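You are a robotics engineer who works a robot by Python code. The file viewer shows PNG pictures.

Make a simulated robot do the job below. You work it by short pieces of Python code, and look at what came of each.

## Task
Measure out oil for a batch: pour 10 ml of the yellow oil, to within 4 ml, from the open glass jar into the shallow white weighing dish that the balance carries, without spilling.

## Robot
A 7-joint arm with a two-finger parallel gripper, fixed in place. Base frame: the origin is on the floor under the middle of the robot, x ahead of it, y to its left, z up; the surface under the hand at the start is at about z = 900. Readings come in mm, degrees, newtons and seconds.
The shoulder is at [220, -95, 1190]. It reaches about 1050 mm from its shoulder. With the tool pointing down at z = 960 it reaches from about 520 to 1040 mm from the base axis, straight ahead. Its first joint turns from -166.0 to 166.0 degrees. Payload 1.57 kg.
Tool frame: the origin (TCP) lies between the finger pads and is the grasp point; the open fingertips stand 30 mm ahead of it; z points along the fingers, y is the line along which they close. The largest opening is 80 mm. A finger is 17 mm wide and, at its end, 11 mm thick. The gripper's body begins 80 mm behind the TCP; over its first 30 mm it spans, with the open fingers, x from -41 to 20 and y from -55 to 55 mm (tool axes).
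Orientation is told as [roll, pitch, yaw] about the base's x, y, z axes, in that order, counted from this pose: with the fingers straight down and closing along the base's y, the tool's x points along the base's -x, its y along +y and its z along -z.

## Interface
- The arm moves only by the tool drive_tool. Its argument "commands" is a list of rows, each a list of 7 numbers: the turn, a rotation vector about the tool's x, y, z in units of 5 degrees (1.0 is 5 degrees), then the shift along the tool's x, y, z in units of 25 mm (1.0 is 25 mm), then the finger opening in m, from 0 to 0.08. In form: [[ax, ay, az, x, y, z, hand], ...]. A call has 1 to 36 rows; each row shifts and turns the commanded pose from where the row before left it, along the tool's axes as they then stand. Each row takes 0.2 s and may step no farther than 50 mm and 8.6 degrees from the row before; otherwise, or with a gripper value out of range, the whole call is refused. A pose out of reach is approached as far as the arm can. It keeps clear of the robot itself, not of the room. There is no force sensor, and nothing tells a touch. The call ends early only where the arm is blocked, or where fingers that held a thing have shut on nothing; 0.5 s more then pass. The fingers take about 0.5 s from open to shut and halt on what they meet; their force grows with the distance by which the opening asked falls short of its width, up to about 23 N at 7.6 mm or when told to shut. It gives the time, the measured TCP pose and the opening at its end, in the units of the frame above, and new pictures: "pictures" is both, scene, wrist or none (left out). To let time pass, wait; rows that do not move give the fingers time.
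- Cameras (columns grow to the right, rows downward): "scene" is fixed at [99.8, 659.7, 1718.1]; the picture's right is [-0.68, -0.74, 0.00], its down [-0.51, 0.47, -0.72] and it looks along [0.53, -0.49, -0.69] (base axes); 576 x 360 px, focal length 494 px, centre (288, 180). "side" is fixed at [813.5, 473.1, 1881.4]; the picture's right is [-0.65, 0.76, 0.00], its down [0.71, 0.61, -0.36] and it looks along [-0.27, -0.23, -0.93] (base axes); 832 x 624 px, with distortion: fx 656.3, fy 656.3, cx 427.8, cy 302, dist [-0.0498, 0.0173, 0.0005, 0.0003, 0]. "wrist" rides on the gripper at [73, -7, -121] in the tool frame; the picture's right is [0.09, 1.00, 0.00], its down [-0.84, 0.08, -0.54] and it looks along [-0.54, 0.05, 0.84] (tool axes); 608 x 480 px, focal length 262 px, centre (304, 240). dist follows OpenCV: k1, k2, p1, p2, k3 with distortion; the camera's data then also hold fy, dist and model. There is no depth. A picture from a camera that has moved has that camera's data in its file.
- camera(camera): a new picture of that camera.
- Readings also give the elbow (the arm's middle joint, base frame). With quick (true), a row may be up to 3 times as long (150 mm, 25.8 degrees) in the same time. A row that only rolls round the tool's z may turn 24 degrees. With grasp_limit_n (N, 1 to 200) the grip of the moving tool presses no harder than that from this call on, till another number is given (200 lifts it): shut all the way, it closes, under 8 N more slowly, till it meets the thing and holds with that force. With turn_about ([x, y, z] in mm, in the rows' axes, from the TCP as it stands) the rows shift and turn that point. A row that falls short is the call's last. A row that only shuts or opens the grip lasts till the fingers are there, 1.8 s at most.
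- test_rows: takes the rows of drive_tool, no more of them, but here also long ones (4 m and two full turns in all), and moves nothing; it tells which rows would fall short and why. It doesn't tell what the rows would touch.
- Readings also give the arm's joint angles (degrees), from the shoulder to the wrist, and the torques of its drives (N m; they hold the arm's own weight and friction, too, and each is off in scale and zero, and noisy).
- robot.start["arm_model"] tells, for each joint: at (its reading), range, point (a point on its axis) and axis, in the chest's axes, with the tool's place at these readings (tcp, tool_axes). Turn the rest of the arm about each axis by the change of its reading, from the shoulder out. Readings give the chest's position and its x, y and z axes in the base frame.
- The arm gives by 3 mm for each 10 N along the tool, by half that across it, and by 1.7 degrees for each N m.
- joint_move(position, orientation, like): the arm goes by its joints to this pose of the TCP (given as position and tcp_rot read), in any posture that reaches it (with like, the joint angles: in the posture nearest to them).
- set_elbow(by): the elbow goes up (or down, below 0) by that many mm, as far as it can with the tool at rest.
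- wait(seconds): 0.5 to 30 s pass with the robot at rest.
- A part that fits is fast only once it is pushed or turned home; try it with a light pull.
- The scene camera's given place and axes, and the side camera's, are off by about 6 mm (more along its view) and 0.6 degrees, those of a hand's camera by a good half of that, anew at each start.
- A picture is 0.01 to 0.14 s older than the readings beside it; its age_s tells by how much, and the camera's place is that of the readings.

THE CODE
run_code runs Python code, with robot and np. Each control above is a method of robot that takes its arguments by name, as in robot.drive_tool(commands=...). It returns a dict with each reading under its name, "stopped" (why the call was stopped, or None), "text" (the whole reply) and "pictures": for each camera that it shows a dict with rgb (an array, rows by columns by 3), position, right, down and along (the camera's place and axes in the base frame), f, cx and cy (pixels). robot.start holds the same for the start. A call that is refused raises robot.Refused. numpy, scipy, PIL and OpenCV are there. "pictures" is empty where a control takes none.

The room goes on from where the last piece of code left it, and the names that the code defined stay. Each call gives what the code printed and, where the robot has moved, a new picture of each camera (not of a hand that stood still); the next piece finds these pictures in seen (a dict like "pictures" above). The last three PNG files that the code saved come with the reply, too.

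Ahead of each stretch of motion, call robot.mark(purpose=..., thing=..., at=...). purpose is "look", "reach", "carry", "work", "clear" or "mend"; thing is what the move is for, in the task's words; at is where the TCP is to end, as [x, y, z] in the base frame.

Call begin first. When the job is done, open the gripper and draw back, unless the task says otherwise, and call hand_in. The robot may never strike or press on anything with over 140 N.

Request:
begin()

```text
The code runs in /workdir/runs/start0.
clock: 0.0
position: [524.3, 118.1, 1333.6]
tcp_rot: [0.1, 0.0, 0.0]
gripper_width: 80.0
joint angles: [-27.6, -6.6, 6.8, 112.6, -25.0, 88.1, 8.2]
joint torques: [-0.05, -8.93, -0.74, -10.57, 0.02, 0.17, -0.02]
elbow: [207.6, -97.8, 1622.2]
chest position: [221.0, -0.4, 1189.5]
chest axes: [[1.0, 0.0, -0.0007], [0.0, 1.0, 0.0003], [0.0007, -0.0003, 1.0]]
at 0 s; pictures: scene, wrist, side
```

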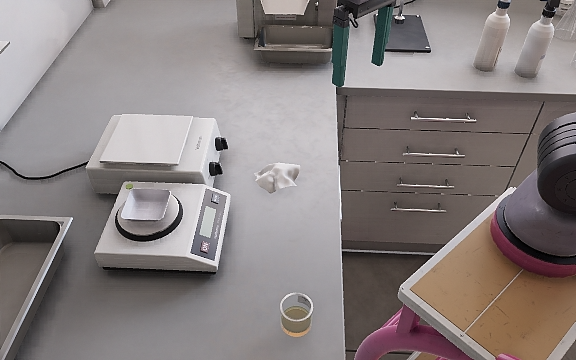

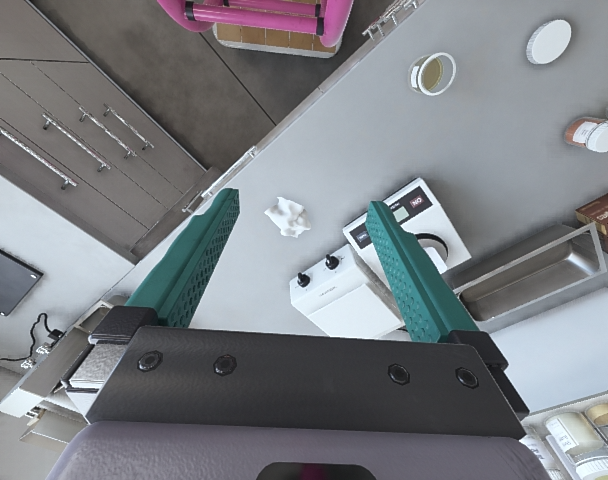

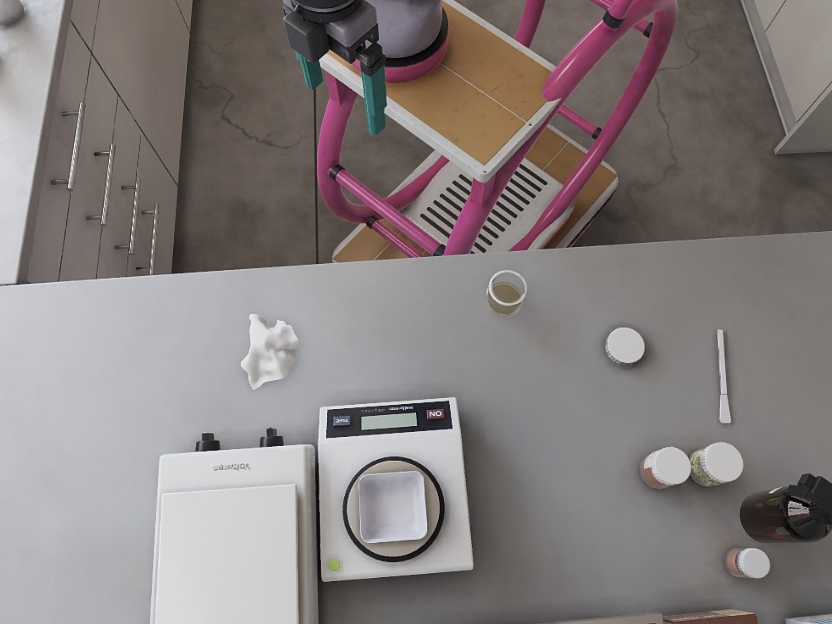

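```python
from PIL import Image
import cv2
s=robot.start
print(s.keys())
for k,v in s.items():
    if k not in('pictures','text'): print(k,v)
for n,p in s['pictures'].items():
    print(n,{k:(v if k!='rgb' else v.shape) for k,v in p.items()})
def crop(p,box,sc,name):
    im=Image.fromarray(p['rgb'] if isinstance(p,dict) else p).crop(box)
    im=im.resize((int(im.width*sc),int(im.height*sc)),Image.BICUBIC); im.save(name)
P=s['pictures']
crop(P['side'],(300,380,500,600),5,'a.png')
crop(P['side'],(470,255,550,335),10,'b.png')
crop(P['scene'],(260,275,340,355),10,'c.png')
```

```text
dict_keys(['stopped', 'text', 'clock', 'position', 'tcp_rot', 'gripper_width', 'joint angles', 'joint torques', 'elbow', 'chest position', 'chest axes', 'pictures', 'arm_model'])
stopped None
clock 0.0
position [524.3, 118.1, 1333.6]
tcp_rot [0.1, 0.0, 0.0]
gripper_width 80.0
joint angles [-27.6, -6.6, 6.8, 112.6, -25.0, 88.1, 8.2]
joint torques [-0.05, -8.93, -0.74, -10.57, 0.02, 0.17, -0.02]
elbow [207.6, -97.8, 1622.2]
chest position [221.0, -0.4, 1189.5]
chest axes [[1.0, 0.0, -0.0007], [0.0, 1.0, 0.0003], [0.0007, -0.0003, 1.0]]
arm_model {'at': [-27.56, -6.65, 6.75, 112.57, -25.01, 88.1, 8.22], 'range': [[-164.0, 164.0], [-84.0, 118.0], [-147.0, 147.0], [2.0, 147.0], [-164.0, 164.0], [-164.0, 164.0], [-172.0, 172.0]], 'point': [[-0.8, -94.7, -149.3], [-0.9, -94.7, 0.7], [-14.4, -101.6, 130.2], [-12.5, -95.1, 437.0], [94.6, -22.0, 442.1], [303.4, 119.1, 370.2], [303.5, 119.0, 300.2]], 'axis': [[0.0007, -0.0003, -1.0], [-0.4627, 0.8865, -0.0006], [-0.1034, -0.0533, 0.9932], [-0.563, 0.8263, -0.0143], [0.7968, 0.5382, -0.2746], [-0.1235, 0.8569, -0.5005], [0.0008, -0.0003, -1.0]], 'slides': [False, False, False, False, False, False, False], 'tcp': [303.6, 119.0, 145.2], 'tool_axes': [[-1.0,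 -0.0002, -0.0008], [-0.0002, 1.0, -0.0003], [0.0008, -0.0003, -1.0]]}
scene {'position': array([  99.8,  659.7, 1718.1]), 'right': array([-0.675 , -0.7378,  0.    ]), 'down': array([-0.5125,  0.4689, -0.7193]), 'along': array([ 0.5307, -0.4856, -0.6947]), 'f': 494.5, 'cx': 288.0, 'cy': 180.0, 'age_s': 0.025, 'rgb': (360, 576, 3)}
wrist {'position': array([ 452.3,  112.5, 1454. ]), 'right': array([-0.0916,  0.9958, -0.001 ]), 'down': array([0.8371, 0.0776, 0.5415]), 'along': array([ 0.5392,  0.0488, -0.8407]), 'f': 261.5, 'cx': 304.0, 'cy': 240.0, 'age_s': 0.052, 'rgb': (480, 608, 3)}
side {'position': array([ 813.5,  473.1, 1881.4]), 'right': array([-0.6485,  0.7612,  0.    ]), 'down': array([ 0.7108,  0.6055, -0.3579]), 'along': array([-0.2725, -0.2321, -0.9337]), 'f': 656.3, 'cx': 427.8, 'cy': 302.0, 'fy': 656.3, 'dist': array([-0.0498,  0.0173,  0.0005,  0.0003,  0.    ]), 'model': 'radial', 'age_s': 0.05, 'rgb': (624, 832, 3)}
at 0 s; pictures: a.png, b.png, c.png
```

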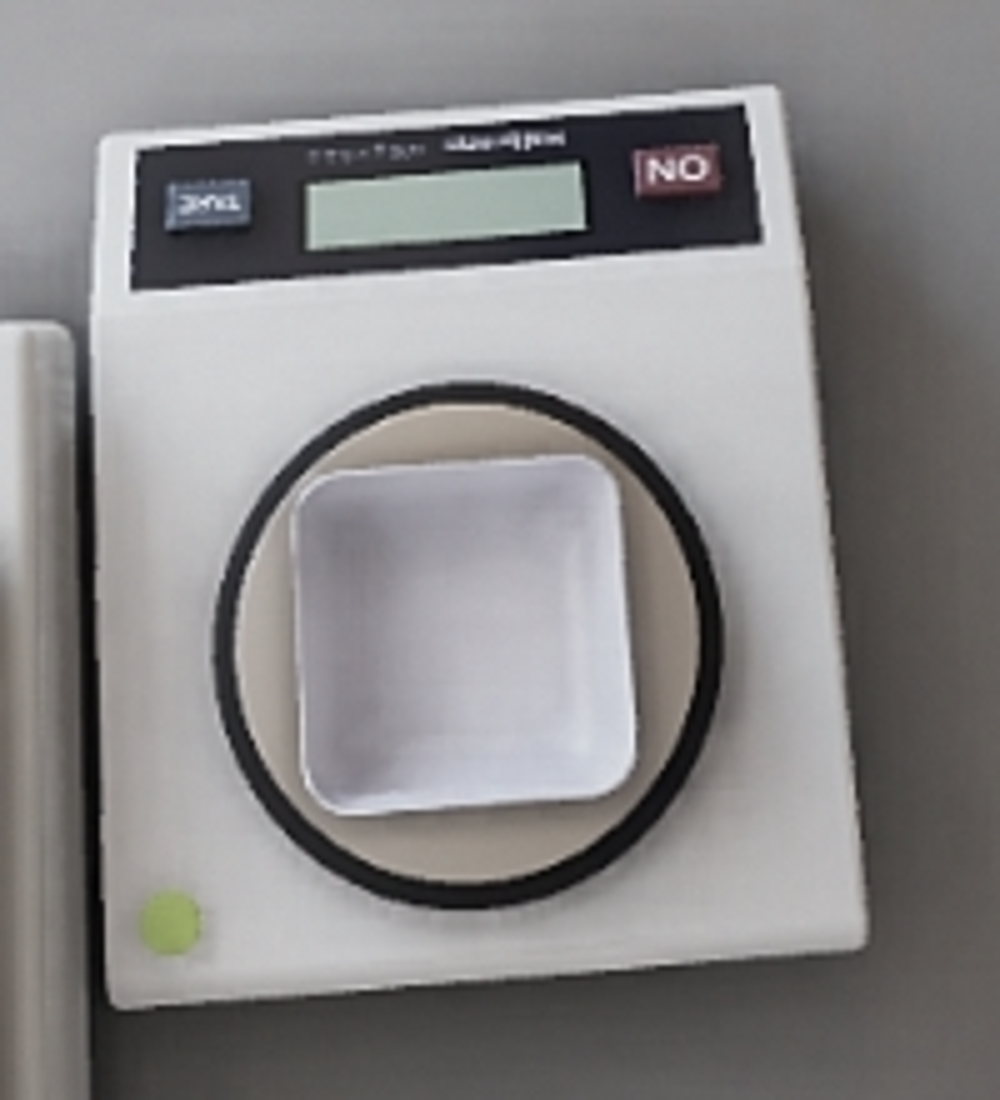

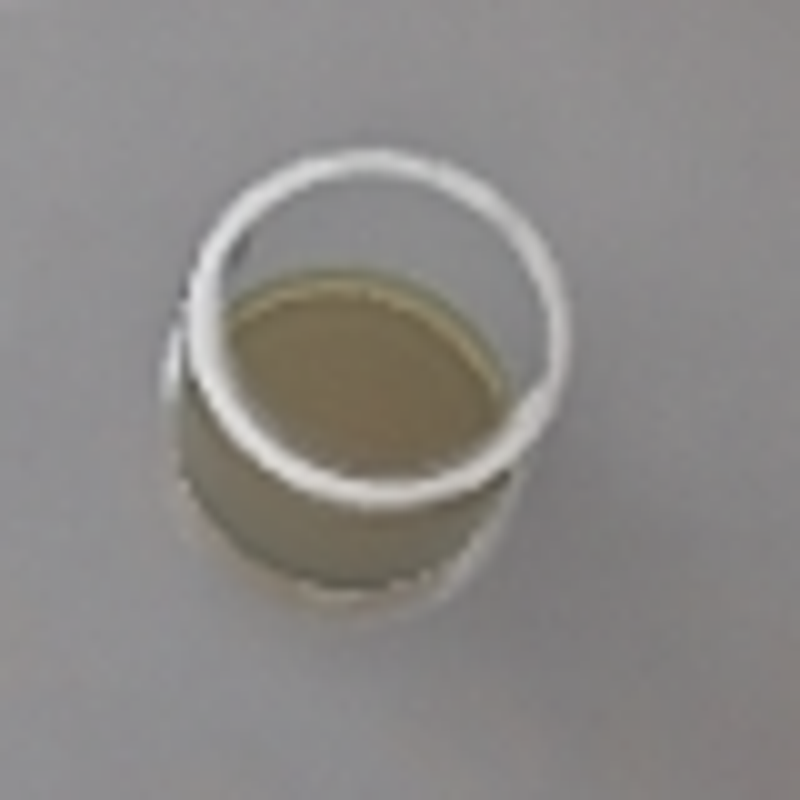

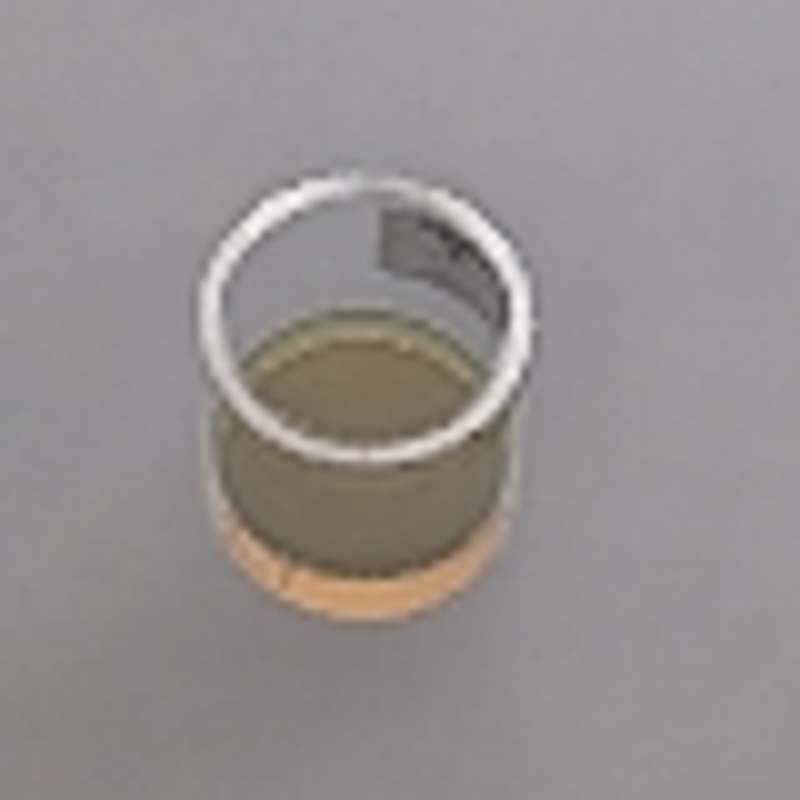

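```python
def grab(cam,n=8):
    L=[robot.camera(camera=cam)['pictures'][cam] for i in range(n)]
    p=dict(L[-1]); p['rgbf']=np.mean([q['rgb'].astype(float) for q in L],0); p['rgb']=np.clip(p['rgbf']+.5,0,255).astype(np.uint8); return p
A0={c:grab(c,12) for c in('scene','side','wrist')}
print(robot.camera(camera='side')['text'])
def ray(p,u,v):
    x=(u-p['cx'])/p['f']; y=(v-p['cy'])/p.get('fy',p['f'])
    if 'dist' in p:
        q=cv2.undistortPoints(np.array([[[x,y]]],float),np.eye(3),np.array(p['dist'],float))[0,0]; x,y=q
    d=p['right']*x+p['down']*y+p['along']; return d/np.linalg.norm(d)
def proj(p,X):
    X=np.atleast_2d(X)-p['position']; z=X@p['along']; x=X@p['right']/z; y=X@p['down']/z
    if 'dist' in p:
        k1,k2,p1,p2,k3=p['dist']; r2=x*x+y*y; g=1+k1*r2+k2*r2**2+k3*r2**3
        x,y=x*g+2*p1*x*y+p2*(r2+2*x*x), y*g+p1*(r2+2*y*y)+2*p2*x*y
    return np.c_[p['cx']+p['f']*x,p['cy']+p.get('fy',p['f'])*y]
def onz(p,u,v,z):
    d=ray(p,u,v); return p['position']+d*(z-p['position'][2])/d[2]
def tri(L):
    A=np.zeros((3,3));b=np.zeros(3)
    for p,u,v in L:
        d=ray(p,u,v);M=np.eye(3)-np.outer(d,d);A+=M;b+=M@p['position']
    X=np.linalg.solve(A,b); return X,[np.round(proj(p,X)[0]-[u,v],1) for p,u,v in L]
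crop(A0['wrist'],(395,35,475,115),10,'a.png')
crop(A0['scene'],(85,170,245,280),7,'b.png')
crop(A0['wrist'],(280,165,490,345),5,'c.png')
print(tri([(A0['side'],507.8,287.8),(A0['scene'],296.6,306.8),(A0['wrist'],436,74)]))
```

```text
taken
(array([439.67608182, 324.54629637, 946.35047762]), [array([4. , 0.6]), array([ 1.4, -0.9]), array([-2.7,  2.5])])
at 0 s; pictures: a.png, b.png, c.png
```

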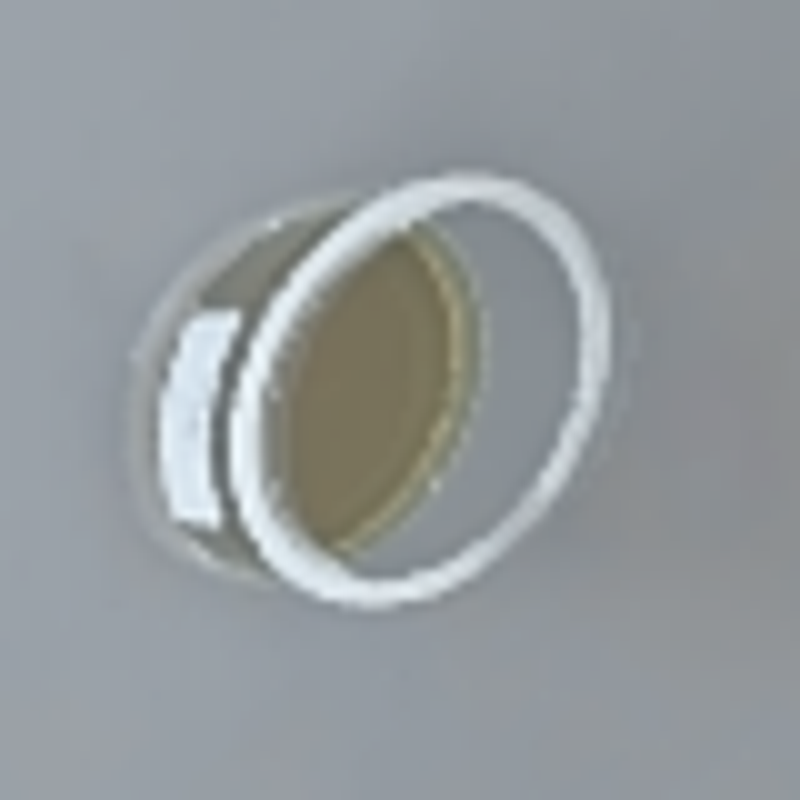

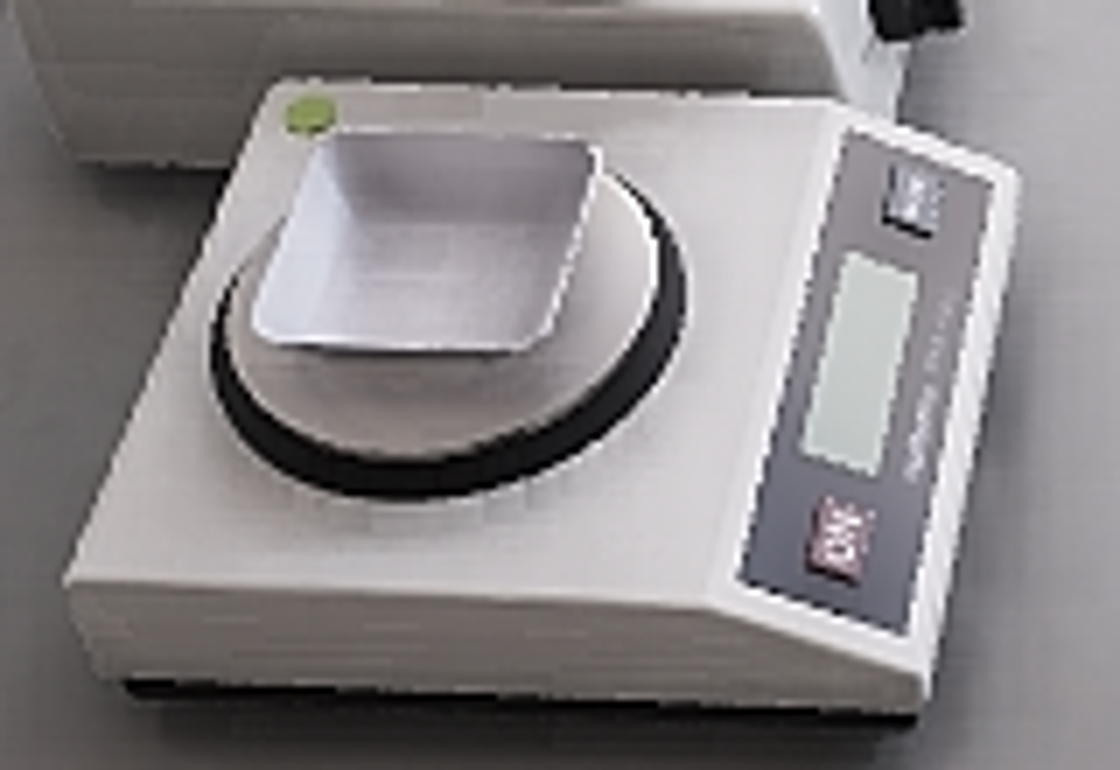

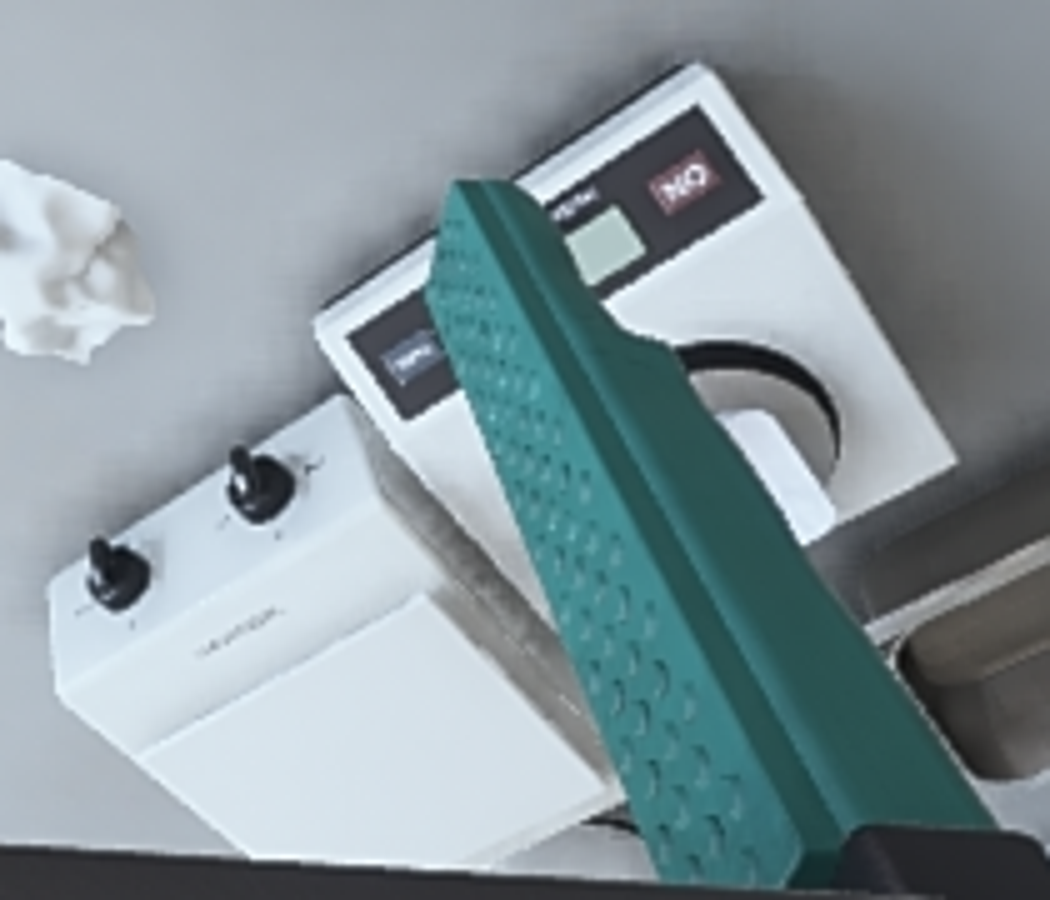

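```python
crop(A0['side'],(270,20,410,150),7,'a.png')
crop(A0['scene'],(315,0,415,100),9,'b.png')
crop(A0['wrist'],(0,0,608,480),2,'c.png')
T=np.array([524.3,118.1,1333.6])
for c in A0:
    print(c,proj(A0[c],[T+[0,40,-30],T+[0,51,-30],T+[0,-40,-30],T+[0,-51,-30]]).round(1))
```

```text
scene [[342.6  79. ]
 [337.6  81.7]
 [376.6  60.6]
 [381.   58.2]]
side [[378.4 122.9]
 [386.2 128.5]
 [324.   83.6]
 [316.7  78.4]]
wrist [[364.8 212.5]
 [381.7 213.9]
 [238.9 201.9]
 [221.2 200.4]]
at 0 s; pictures: a.png, b.png, c.png
```

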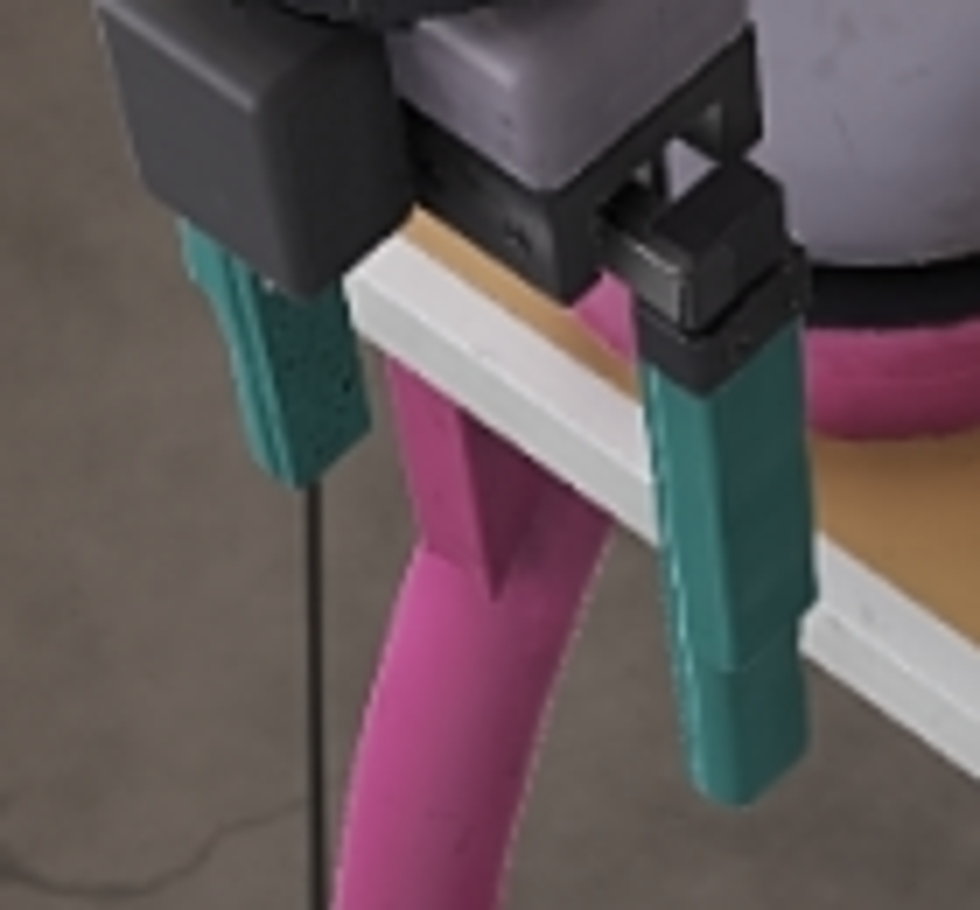

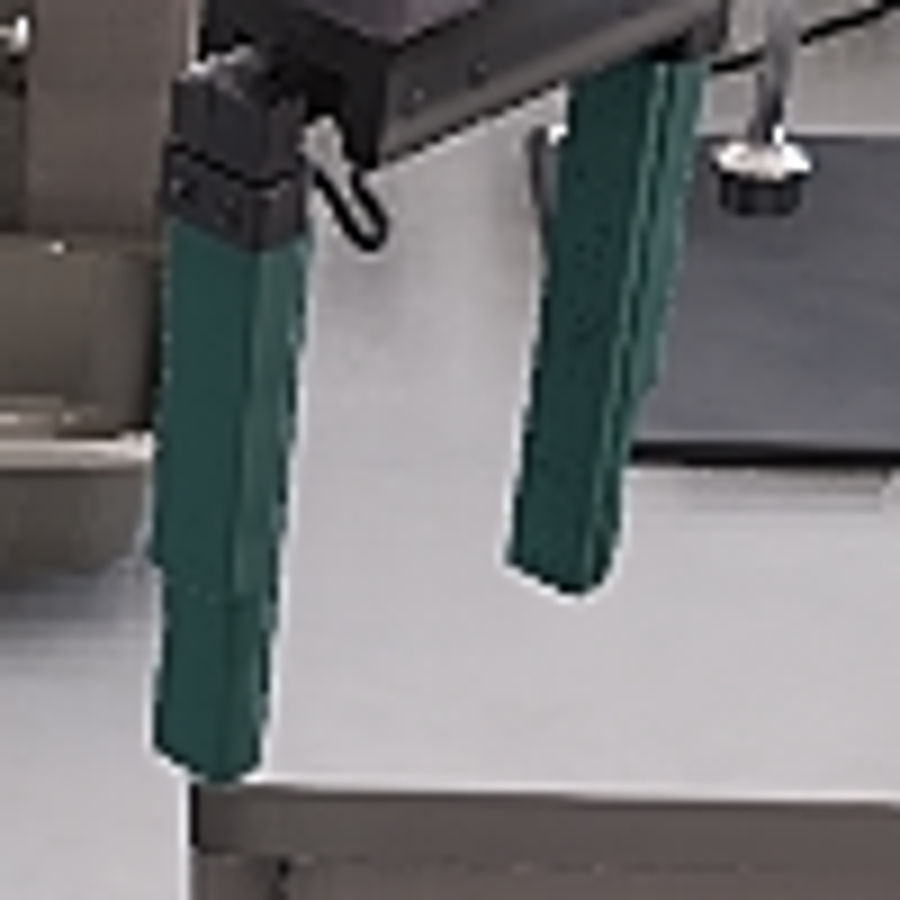

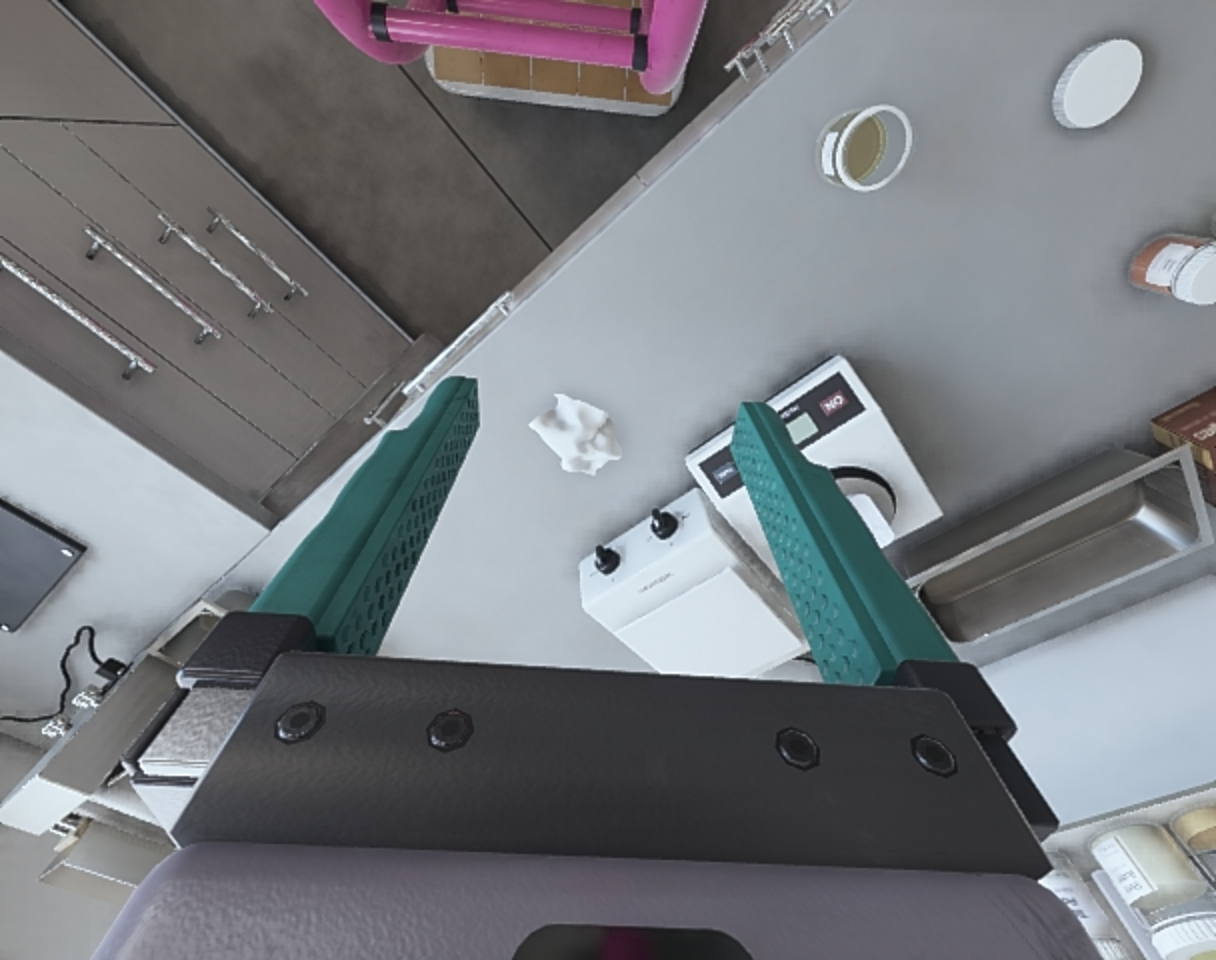

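```python
from scipy.spatial.transform import Rotation as Ro, Slerp
from scipy.optimize import least_squares
R0=np.diag([-1.,1,-1])
def Rt(rpy): return Ro.from_euler('xyz',rpy,degrees=True).as_matrix()@R0
def rpy(R): return Ro.from_matrix(R@R0.T).as_euler('xyz',degrees=True)
def adj(p,d):
    # d: shift (mm) and turn (deg) in the camera's own axes
    q=dict(p); C=np.c_[p['right'],p['down'],p['along']]
    U,_,Vt=np.linalg.svd(C); C=U@Vt
    q['position']=p['position']+C@d[:3]; C2=C@Ro.from_rotvec(np.radians(d[3:6])).as_matrix()
    q['right'],q['down'],q['along']=C2.T; return q
views={'side':('side',A0['side']),'scene':('scene',A0['scene']),'w0':('wrist',A0['wrist'])}
pts={
'p1':{'side':(449.4,400.8),'scene':(214.7,261.0),'w0':(419.4,185.8)},
'p2':{'side':(452.6,428.6),'scene':(190.4,253.1),'w0':(433,204.4)},
'p3':{'side':(327.4,410.2),'scene':(226.9,196.1),'w0':(349,232.2)},
'p4':{'side':(326.2,438.4),'scene':(206.1,188.1),'w0':(361,249.4)},
'green':{'side':(334.2,564.4),'scene':(129.4,186.4)},
'rim':{'side':(507.8,287.8),'scene':(296.6,306.8),'w0':(437,74)},
'bc':{'side':(473.4,569),'scene':(94.3,252.9),'w0':(471.6,257.4)},
'on':{'side':(435.5,414),'scene':(205,246.8),'w0':(416.8,201.4)},
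'lid':{'side':(625.5,344),'w0':(550.5,42)},
}
known=[(T+[8.5,-40,-30],{'side':(312.9,90),'scene':(371.1,62.8),'w0':(239.5,213.5)}),
(T+[-8.5,-40,-30],{'side':(322.9,81),'scene':(379.4,66.4),'w0':(238.5,189)}),
(T+[8.5,40,-30],{'w0':(365.3,223.7)}),(T+[-8.5,40,-30],{'w0':(371,201)}),
(T+[8,50.5,-30],{'side':(375.4,135.7),'scene':(331.9,83.1)}),(T+[-8,50.5,-30],{'side':(385.4,127.4),'scene':(339.7,87.4)})]
cams=['side','scene','wrist']
def BA(verbose=True):
    names=list(pts)
    X0=[tri([(views[v][1],*uv) for v,uv in pts[n].items()])[0] for n in names]
    sig={'side':[4,4,7,.4,.4,.4],'scene':[4,4,7,.4,.4,.4],'wrist':[2.3,2.3,4,.25,.25,.25]}
    def res(x):
        D={c:x[6*i:6*i+6] for i,c in enumerate(cams)}
        V={v:adj(p,D[c]) for v,(c,p) in views.items()}
        r=[D[c]/sig[c] for c in cams]
        for i,n in enumerate(names):
            for v,uv in pts[n].items(): r.append((proj(V[v],x[18+3*i:21+3*i])[0]-uv)/.4)
        for X,o in known:
            for v,uv in o.items(): r.append((proj(V[v],X)[0]-uv)/1.0)
        return np.concatenate(r)
    so=least_squares(res,np.r_[np.zeros(18),np.ravel(X0)],loss='soft_l1')
    D={c:so.x[6*i:6*i+6] for i,c in enumerate(cams)}
    cov=np.linalg.inv(so.jac.T@so.jac); sd=np.sqrt(np.diag(cov))
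    if verbose:
        for c in cams: print(c,D[c].round(2))
        for i,n in enumerate(names): print(n,so.x[18+3*i:21+3*i].round(1),sd[18+3*i:21+3*i].round(1))
        print(so.fun.round(1))
    return D,{n:so.x[18+3*i:21+3*i] for i,n in enumerate(names)}
np.set_printoptions(suppress=True,linewidth=150)
D,XP=BA()
```

```text
side [ 1.44 -2.72  5.72  0.12  0.35 -0.06]
scene [ 1.7  -1.24  1.08  0.31  0.14 -0.31]
wrist [-0.98 -0.3   2.69 -0.01 -0.05  0.06]
p1 [626.7 364.5 939.8] [1.9 1.9 3.5]
p2 [658.1 395.6 960.8] [1.9 2.1 3.3]
p3 [751.1 240.2 940.7] [2.3 1.6 3.6]
p4 [782.2 271.  962. ] [2.4 1.7 3.5]
green [894.6 391.9 965.5] [3.2 2.3 4.1]
rim [437.9 323.1 956. ] [1.5 1.7 3.2]
bc [781.5 532.8 961.2] [2.7 2.9 3.7]
on [656.8 363.5 954.4] [1.9 1.9 3.3]
lid [376.  512.4 911.5] [2.2 2.9 4.3]
[ 0.4 -0.7  0.8  0.3  0.9 -0.1  0.4 -0.3  0.2  0.8  0.3 -0.8 -0.4 -0.1  0.7 -0.  -0.2  0.2 -0.4  0.2 -0.3 -0.4  0.4 -2.3 -0.1  0.2  0.6  0.1  0.3
  0.1  0.6  0.1 -0.2 -0.3 -0.9 -0.   0.2 -0.3 -0.3  0.5 -0.5  0.7  0.2  0.4  0.8 -0.3  0.4 -0.2  0.   0.  -0.3  0.3 -0.2 -0.6 -0.7  0.6 -0.1  0.7
 -0.1  0.3  0.3 -0.2  0.3 -0.2 -0.3  0.2  0.2 -0.2 -0.4  0.4 -0.2 -0.3  0.7  0.6  0.5 -0.3 -0.4  0.2  0.5 -0.2 -0.6  0.4 -0.4 -1.  -0.3 -0.1  0.4
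  0.  -0.1 -1.5  0.2  0.1]
at 0 s; pictures: none, as the robot has not moved
```

```python
C0={c:adj(A0[c],D[c]) for c in cams}
from PIL import ImageDraw
def circ(c,r,R=np.eye(3),n=90):
    a=np.linspace(0,2*np.pi,n); return np.array(c)+np.c_[r*np.cos(a),r*np.sin(a),0*a]@R.T
def over(p,box,sc,name,curves=(),gain=None):
    a=p['rgb'][box[1]:box[3],box[0]:box[2]].astype(float) if 'rgbf' not in p else p['rgbf'][box[1]:box[3],box[0]:box[2]]
    if gain: a=(a-gain[0])/(gain[1]-gain[0])*255
    a=cv2.resize(a,None,fx=sc,fy=sc,interpolation=cv2.INTER_CUBIC)
    im=Image.fromarray(np.clip(a,0,255).astype(np.uint8)); d=ImageDraw.Draw(im)
    for X,col in curves:
        uv=(proj(p,X)-box[:2])*sc
        for u,v in uv: d.ellipse([u-1,v-1,u+1,v+1],fill=col)
    im.save(name); return im
jc=XP['rim']
cv=[(circ(jc,29.5),'red'),(circ(jc,26.5),'red'),(circ(jc-[0,0,42],26.5),'blue'),(circ(jc-[0,0,56],29.5),'lime')]
over(C0['side'],(480,262,536,322),16,'a.png',cv,(60,220))
over(C0['scene'],(268,285,326,345),16,'b.png',cv,(60,220))
over(C0['wrist'],(402,45,462,103),16,'c.png',cv,(60,220))
```

```text
at 0 s; pictures: a.png, b.png, c.png
```

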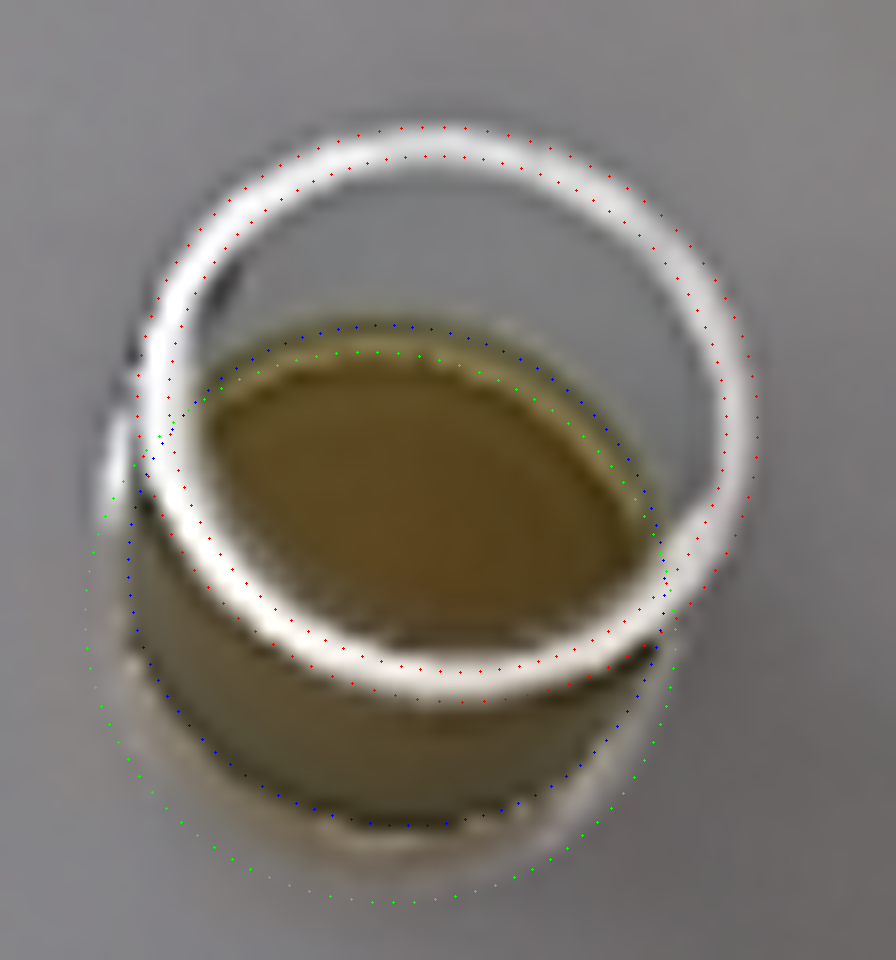

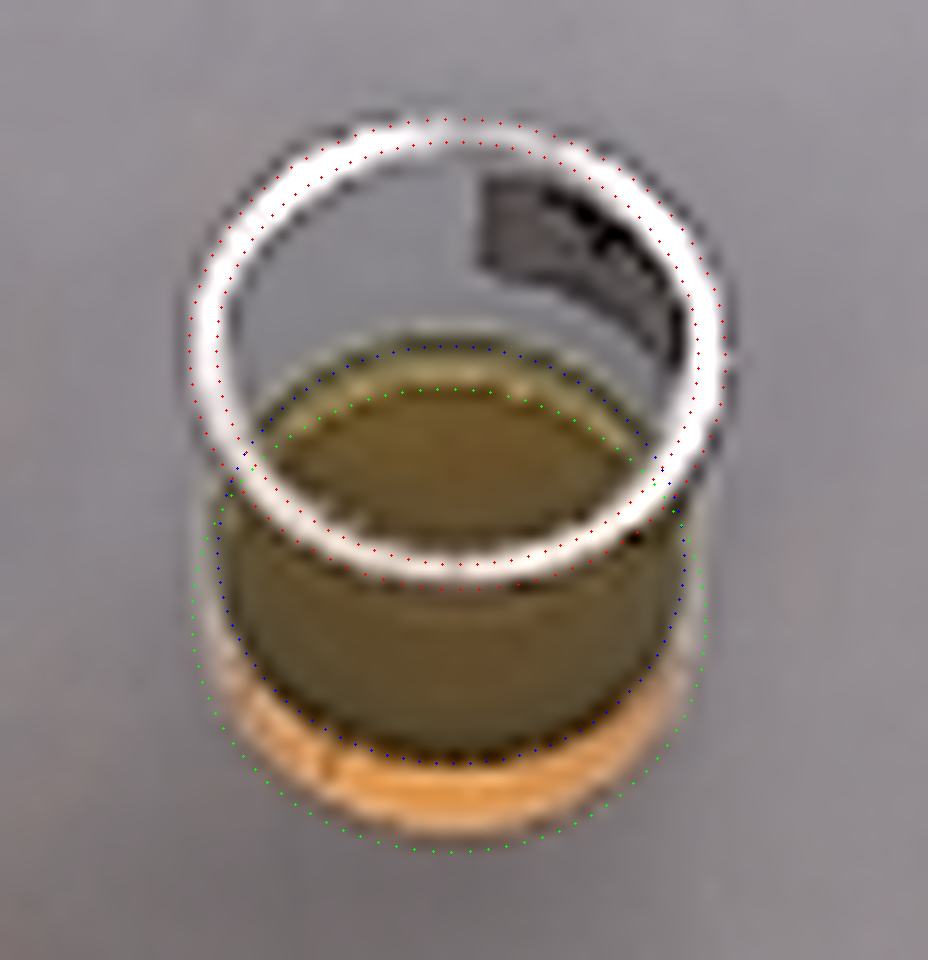

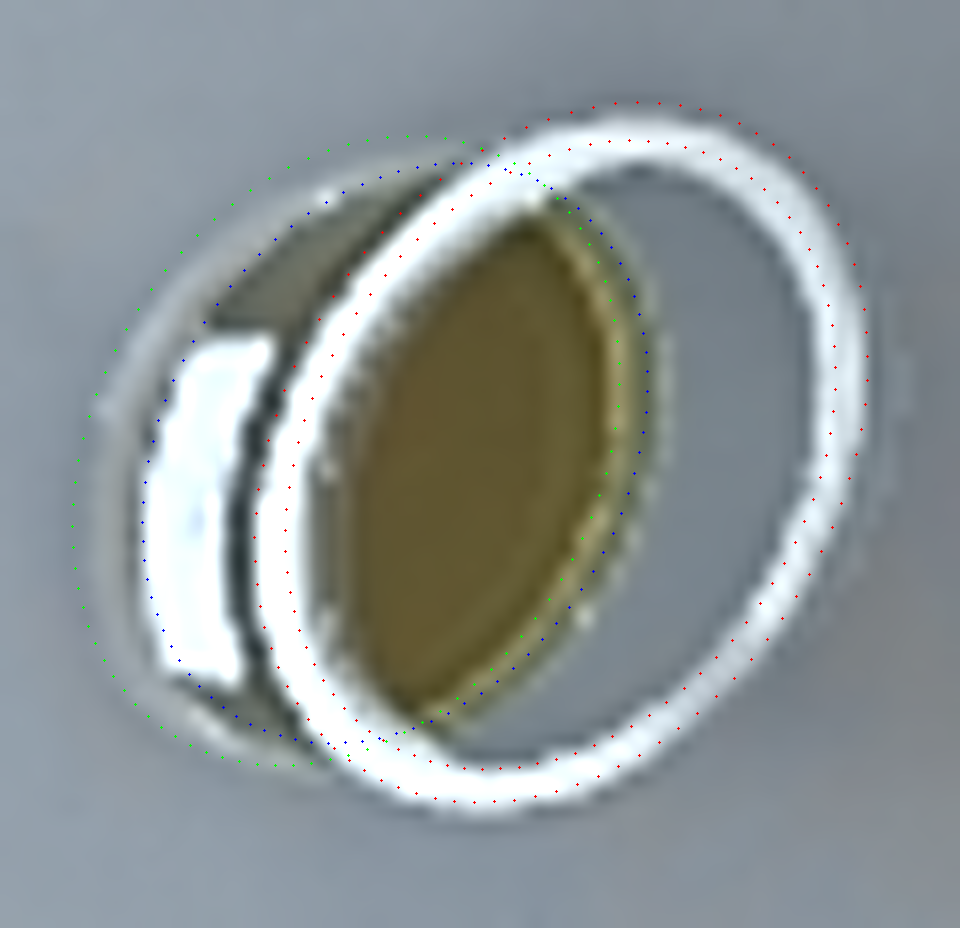

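```python
def rsq(c,a,r,yaw,n=12):
    P=[]
    for k,(sx,sy) in enumerate([(1,1),(-1,1),(-1,-1),(1,-1)]):
        for t in np.linspace(k*np.pi/2,(k+1)*np.pi/2,n): P.append([sx*(a-r)+r*np.cos(t),sy*(a-r)+r*np.sin(t),0])
    P=np.array(P+[P[0]]); s=np.r_[0,np.cumsum(np.linalg.norm(np.diff(P,axis=0),axis=1))]
    ss=np.linspace(0,s[-1],160); P=np.c_[[np.interp(ss,s,P[:,i]) for i in range(3)]].T
    return np.array(c)+P@Ro.from_euler('z',yaw,degrees=True).as_matrix().T
def dpoly(uv,Q):
    a=uv[:-1];b=uv[1:];o=[]
    for q in Q:
        t=np.clip(((q-a)*(b-a)).sum(1)/(((b-a)**2).sum(1)+1e-12),0,1); e=q-(a+t[:,None]*(b-a)); d=np.linalg.norm(e,axis=1); i=d.argmin()
        w=(b-a)[i]; o.append(d[i]*np.sign(w[0]*e[i][1]-w[1]*e[i][0]))
    return np.array(o)
qs=np.array([(400,466),(500,459),(580,455),(612,472),(624,530),(631,640),(637,740),(622,782),(580,800),(470,807),(360,815),(315,798),(300,740),(296,640),(293,530),(308,484)])/5+[300,380]
qc=np.array([(350,130),(450,133),(570,138),(602,155),(583,225),(556,320),(520,351),(400,350),(290,346),(251,322),(275,245),(312,155)])/7+[85,170]
f=lambda x: np.r_[dpoly(proj(C0['side'],rsq(x[:3],*x[3:])),qs),dpoly(proj(C0['scene'],rsq(x[:3],*x[3:])),qc)]
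so=least_squares(f,[800,415,995,45,12,45]); dish=so.x; print(dish.round(1),so.fun.round(1))
cv=[(rsq(dish[:3],*dish[3:]),'red'),(rsq(dish[:3]-[0,0,22],32,8,dish[5]),'blue'),(circ(dish[:3]-[0,0,24],65),'lime')]
over(C0['side'],(335,450,455,570),8,'a.png',cv,(100,240))
over(C0['scene'],(108,180,192,248),12,'b.png',cv,(100,240))
print(tri([(C0['side'],296,485),(C0['scene'],180,164),(C0['wrist'],365,284)]))
print(onz(C0['side'],270,352,915),onz(C0['side'],0,285,901),onz(C0['side'],831,232,901),onz(C0['side'],810,510,1100))
```

```text
[791.3 404.  999.5  42.8  13.   44.3] [ 0.   0.  -0.   0.3  0.  -0.1 -0.2 -0.3  0.1 -0.1 -0.  -0.2  0.1  0.2  0.   0.2 -0.1 -0.3 -0.2 -0.2 -0.4  0.1 -0.   0.   0.2 -0.   0.4  0.3]
(array([852.25297878, 288.66849417, 996.88928961]), [array([-0.5, -1.4]), array([-1.2, -0. ]), array([-0.2, -0.4])])
[741.55361424 104.9856216  915.        ] [ 949.60055309 -319.40962321  901.        ] [-23.92035582 670.41388136 901.        ] [ 487.23706993  782.49953277 1100.        ]
at 0 s; pictures: a.png, b.png
```

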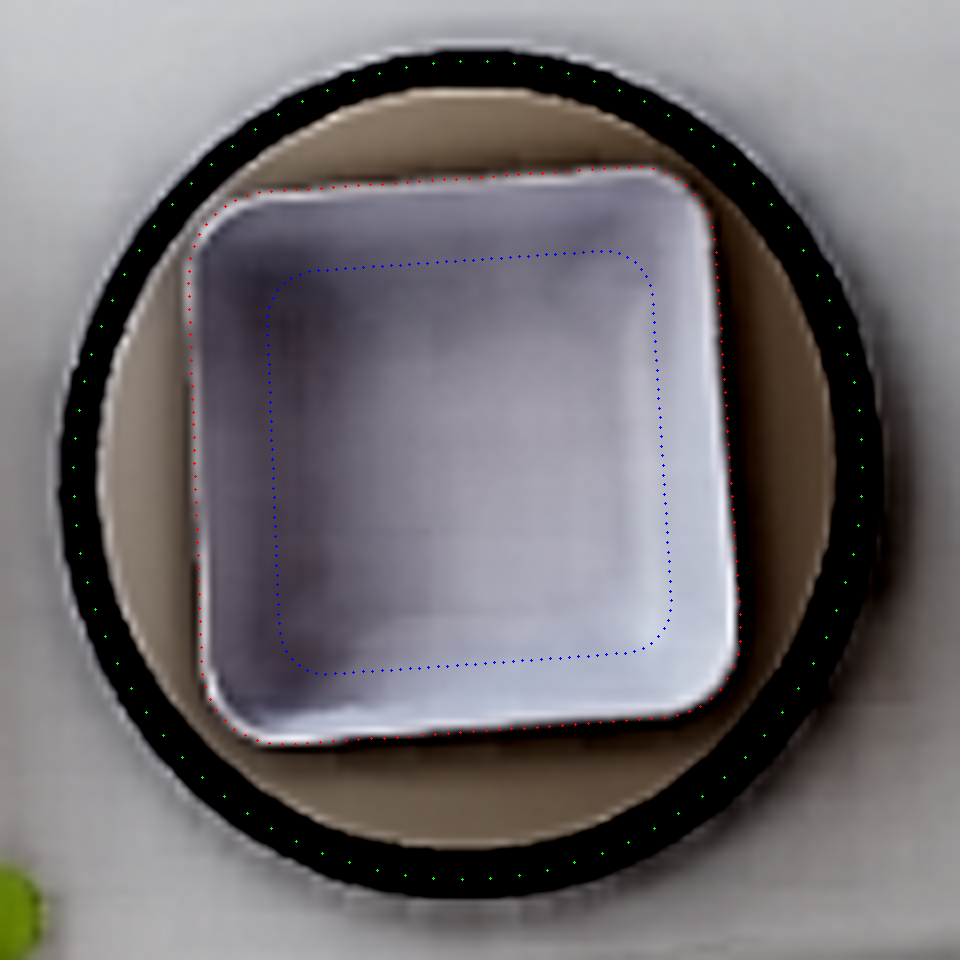

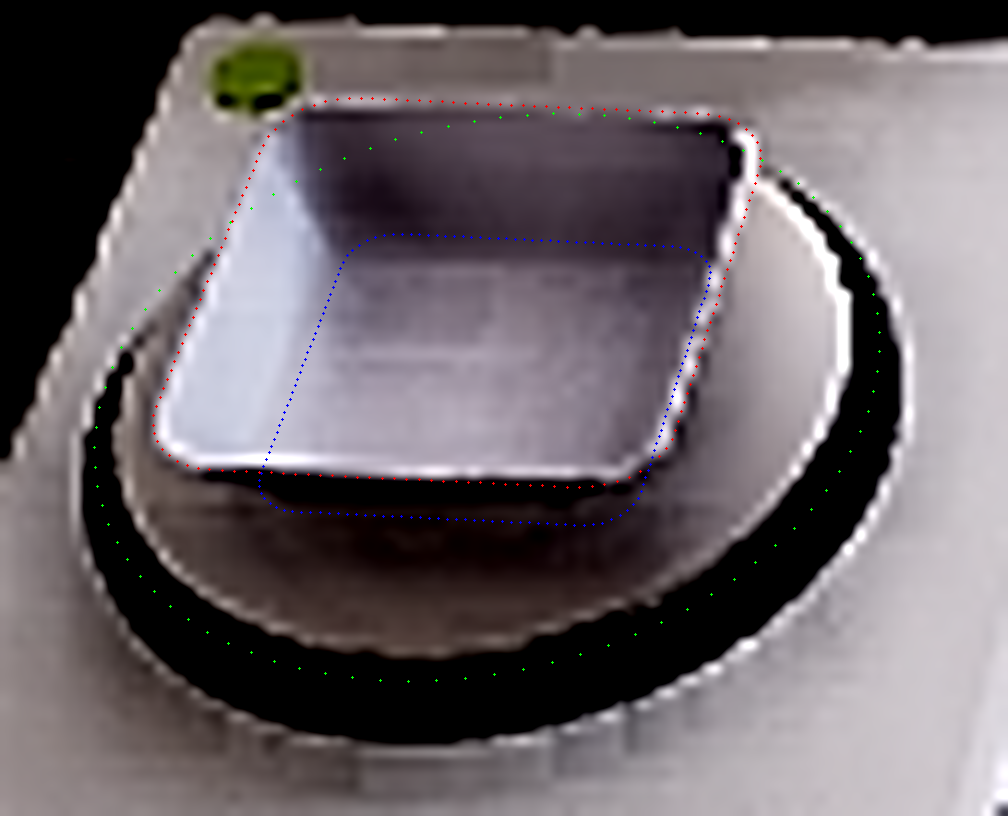

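```python
def Rae(az,e):
    a,e=np.radians([az,e]); z=np.array([np.cos(e)*np.cos(a),np.cos(e)*np.sin(a),-np.sin(e)]); x=np.array([np.sin(e)*np.cos(a),np.sin(e)*np.sin(a),np.cos(e)])
    return np.c_[x,np.cross(z,x),z]
def rows_of(p,R,poses):
    out=[]
    for q,Q,g in poses:
        out.append([*(np.degrees(Ro.from_matrix(R.T@Q).as_rotvec())/5),*(R.T@(np.array(q)-p)/25),g]); p,R=np.array(q,float),Q
    return [[float(v) for v in r] for r in out]
cur=(T.copy(),Rt(s['tcp_rot']))
for az in (135,120,150):
    e=33
    f_=np.array([np.cos(np.radians(az)),np.sin(np.radians(az)),0])
    G=np.array([438,323,932.])
    L=[(G-90*f_+[0,0,50],Rae(az,e),.08),(G,Rae(az,e),.08),(G+[0,0,130],Rae(az,e),.08),(np.array([791,404,1060]),Rae(135,e),.08),(np.array([800,395,1050]),Rae(135,e+45),.08),(np.array([805,390,1045]),Rae(135,e+85),.08)]
    r=robot.test_rows(commands=rows_of(*cur,L)); print(az,r['text'])
print(r.keys())
```

```text
135 every row is in reach
120 every row is in reach
150 every row is in reach
dict_keys(['stopped', 'text', 'every row is in reach', 'pictures'])
at 0 s; pictures: scene, wrist, side
```

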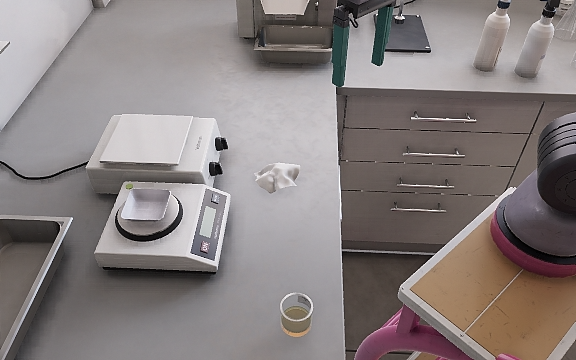

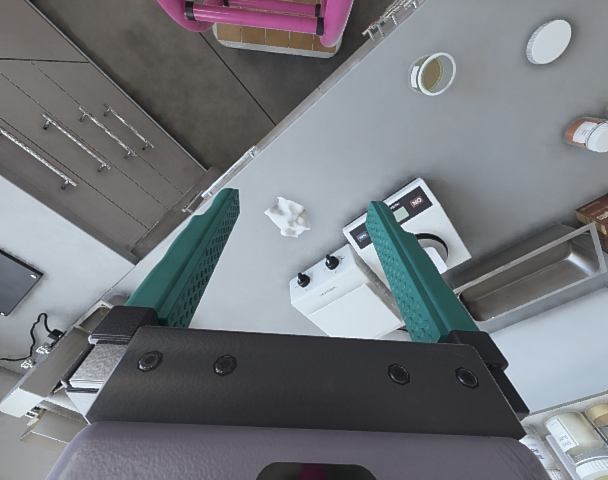

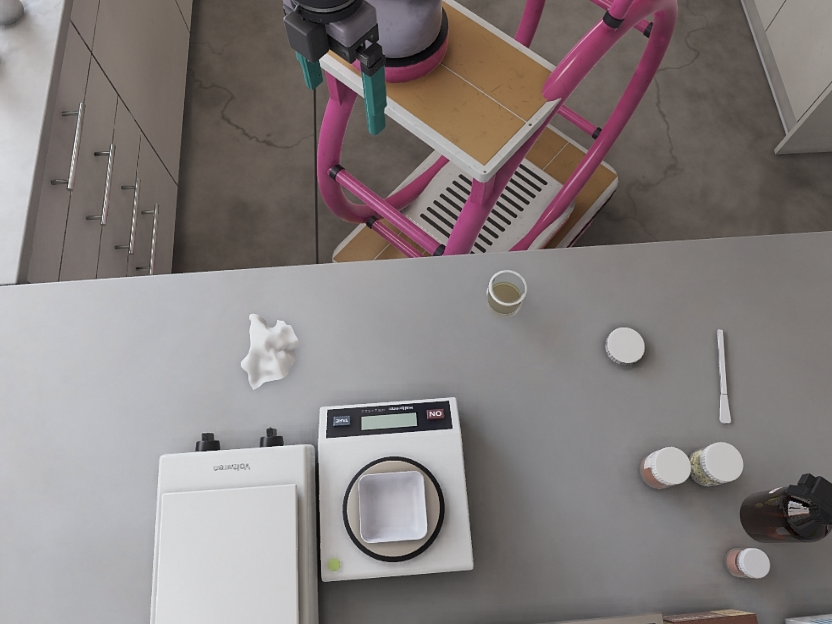

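```python
AZ=135.; E=33.
fw=np.array([np.cos(np.radians(AZ)),np.sin(np.radians(AZ)),0]); up=np.array([0,0,1.])
def bez(Pn,t):
    Pn=[np.array(p,float) for p in Pn]
    while len(Pn)>1: Pn=[a*(1-t)+b*t for a,b in zip(Pn[:-1],Pn[1:])]
    return Pn[0]
def path(ctrl,Ra,Rb,n,g):
    tt=np.linspace(0,1,400); B=np.array([bez(ctrl,t) for t in tt]); S=np.r_[0,np.cumsum(np.linalg.norm(np.diff(B,axis=0),axis=1))]
    sl=Slerp([0,1],Ro.from_matrix([Ra,Rb])); out=[]
    for k in range(1,n+1):
        u=(1-np.cos(np.pi*k/n))/2; t=np.interp(u*S[-1],S,tt) if S[-1]>0 else u
        out.append((bez(ctrl,t),sl(min(u,1)).as_matrix(),g))
    return out
def show(r):
    print({k:r[k] for k in('stopped','clock','position','tcp_rot','gripper_width','joint angles','joint torques','elbow') if k in r})
def go(poses,**kw):
    global cur,last
    r=robot.drive_tool(commands=rows_of(*cur,poses),**kw); cur=(np.array(poses[-1][0],float),poses[-1][1]); last=r; show(r)
    print('err',(np.array(r['position'])-cur[0]).round(1),np.degrees(Ro.from_matrix(cur[1].T@Rt(r['tcp_rot'])).as_rotvec()).round(2))
    return r
G=np.array([438,323,933.])-4*fw
pre=G-85*fw+25*up
robot.mark(purpose='reach',thing='open glass jar of yellow oil',at=pre.round(1).tolist())
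r=go(path([cur[0],pre-60*fw+90*up,pre],cur[1],Rae(AZ,E),16,.08))
A1={c:grab(c,10) for c in cams}; r1=r
```

```text
{'stopped': None, 'clock': 4.3, 'position': [500.3, 259.6, 959.6], 'tcp_rot': [-0.3, 56.9, -45.3], 'gripper_width': 80.0, 'joint angles': [-17.0, 48.9, 13.3, 120.2, 42.9, 61.8, 1.5], 'joint torques': [0.05, -25.37, 2.07, -3.34, 0.28, 0.86, 0.02], 'elbow': [555.4, 12.6, 1446.9]}
err [-0.6 -0.5  1.6] [ 0.05 -0.1   0.16]
at 4 s; pictures: scene, wrist, side
```

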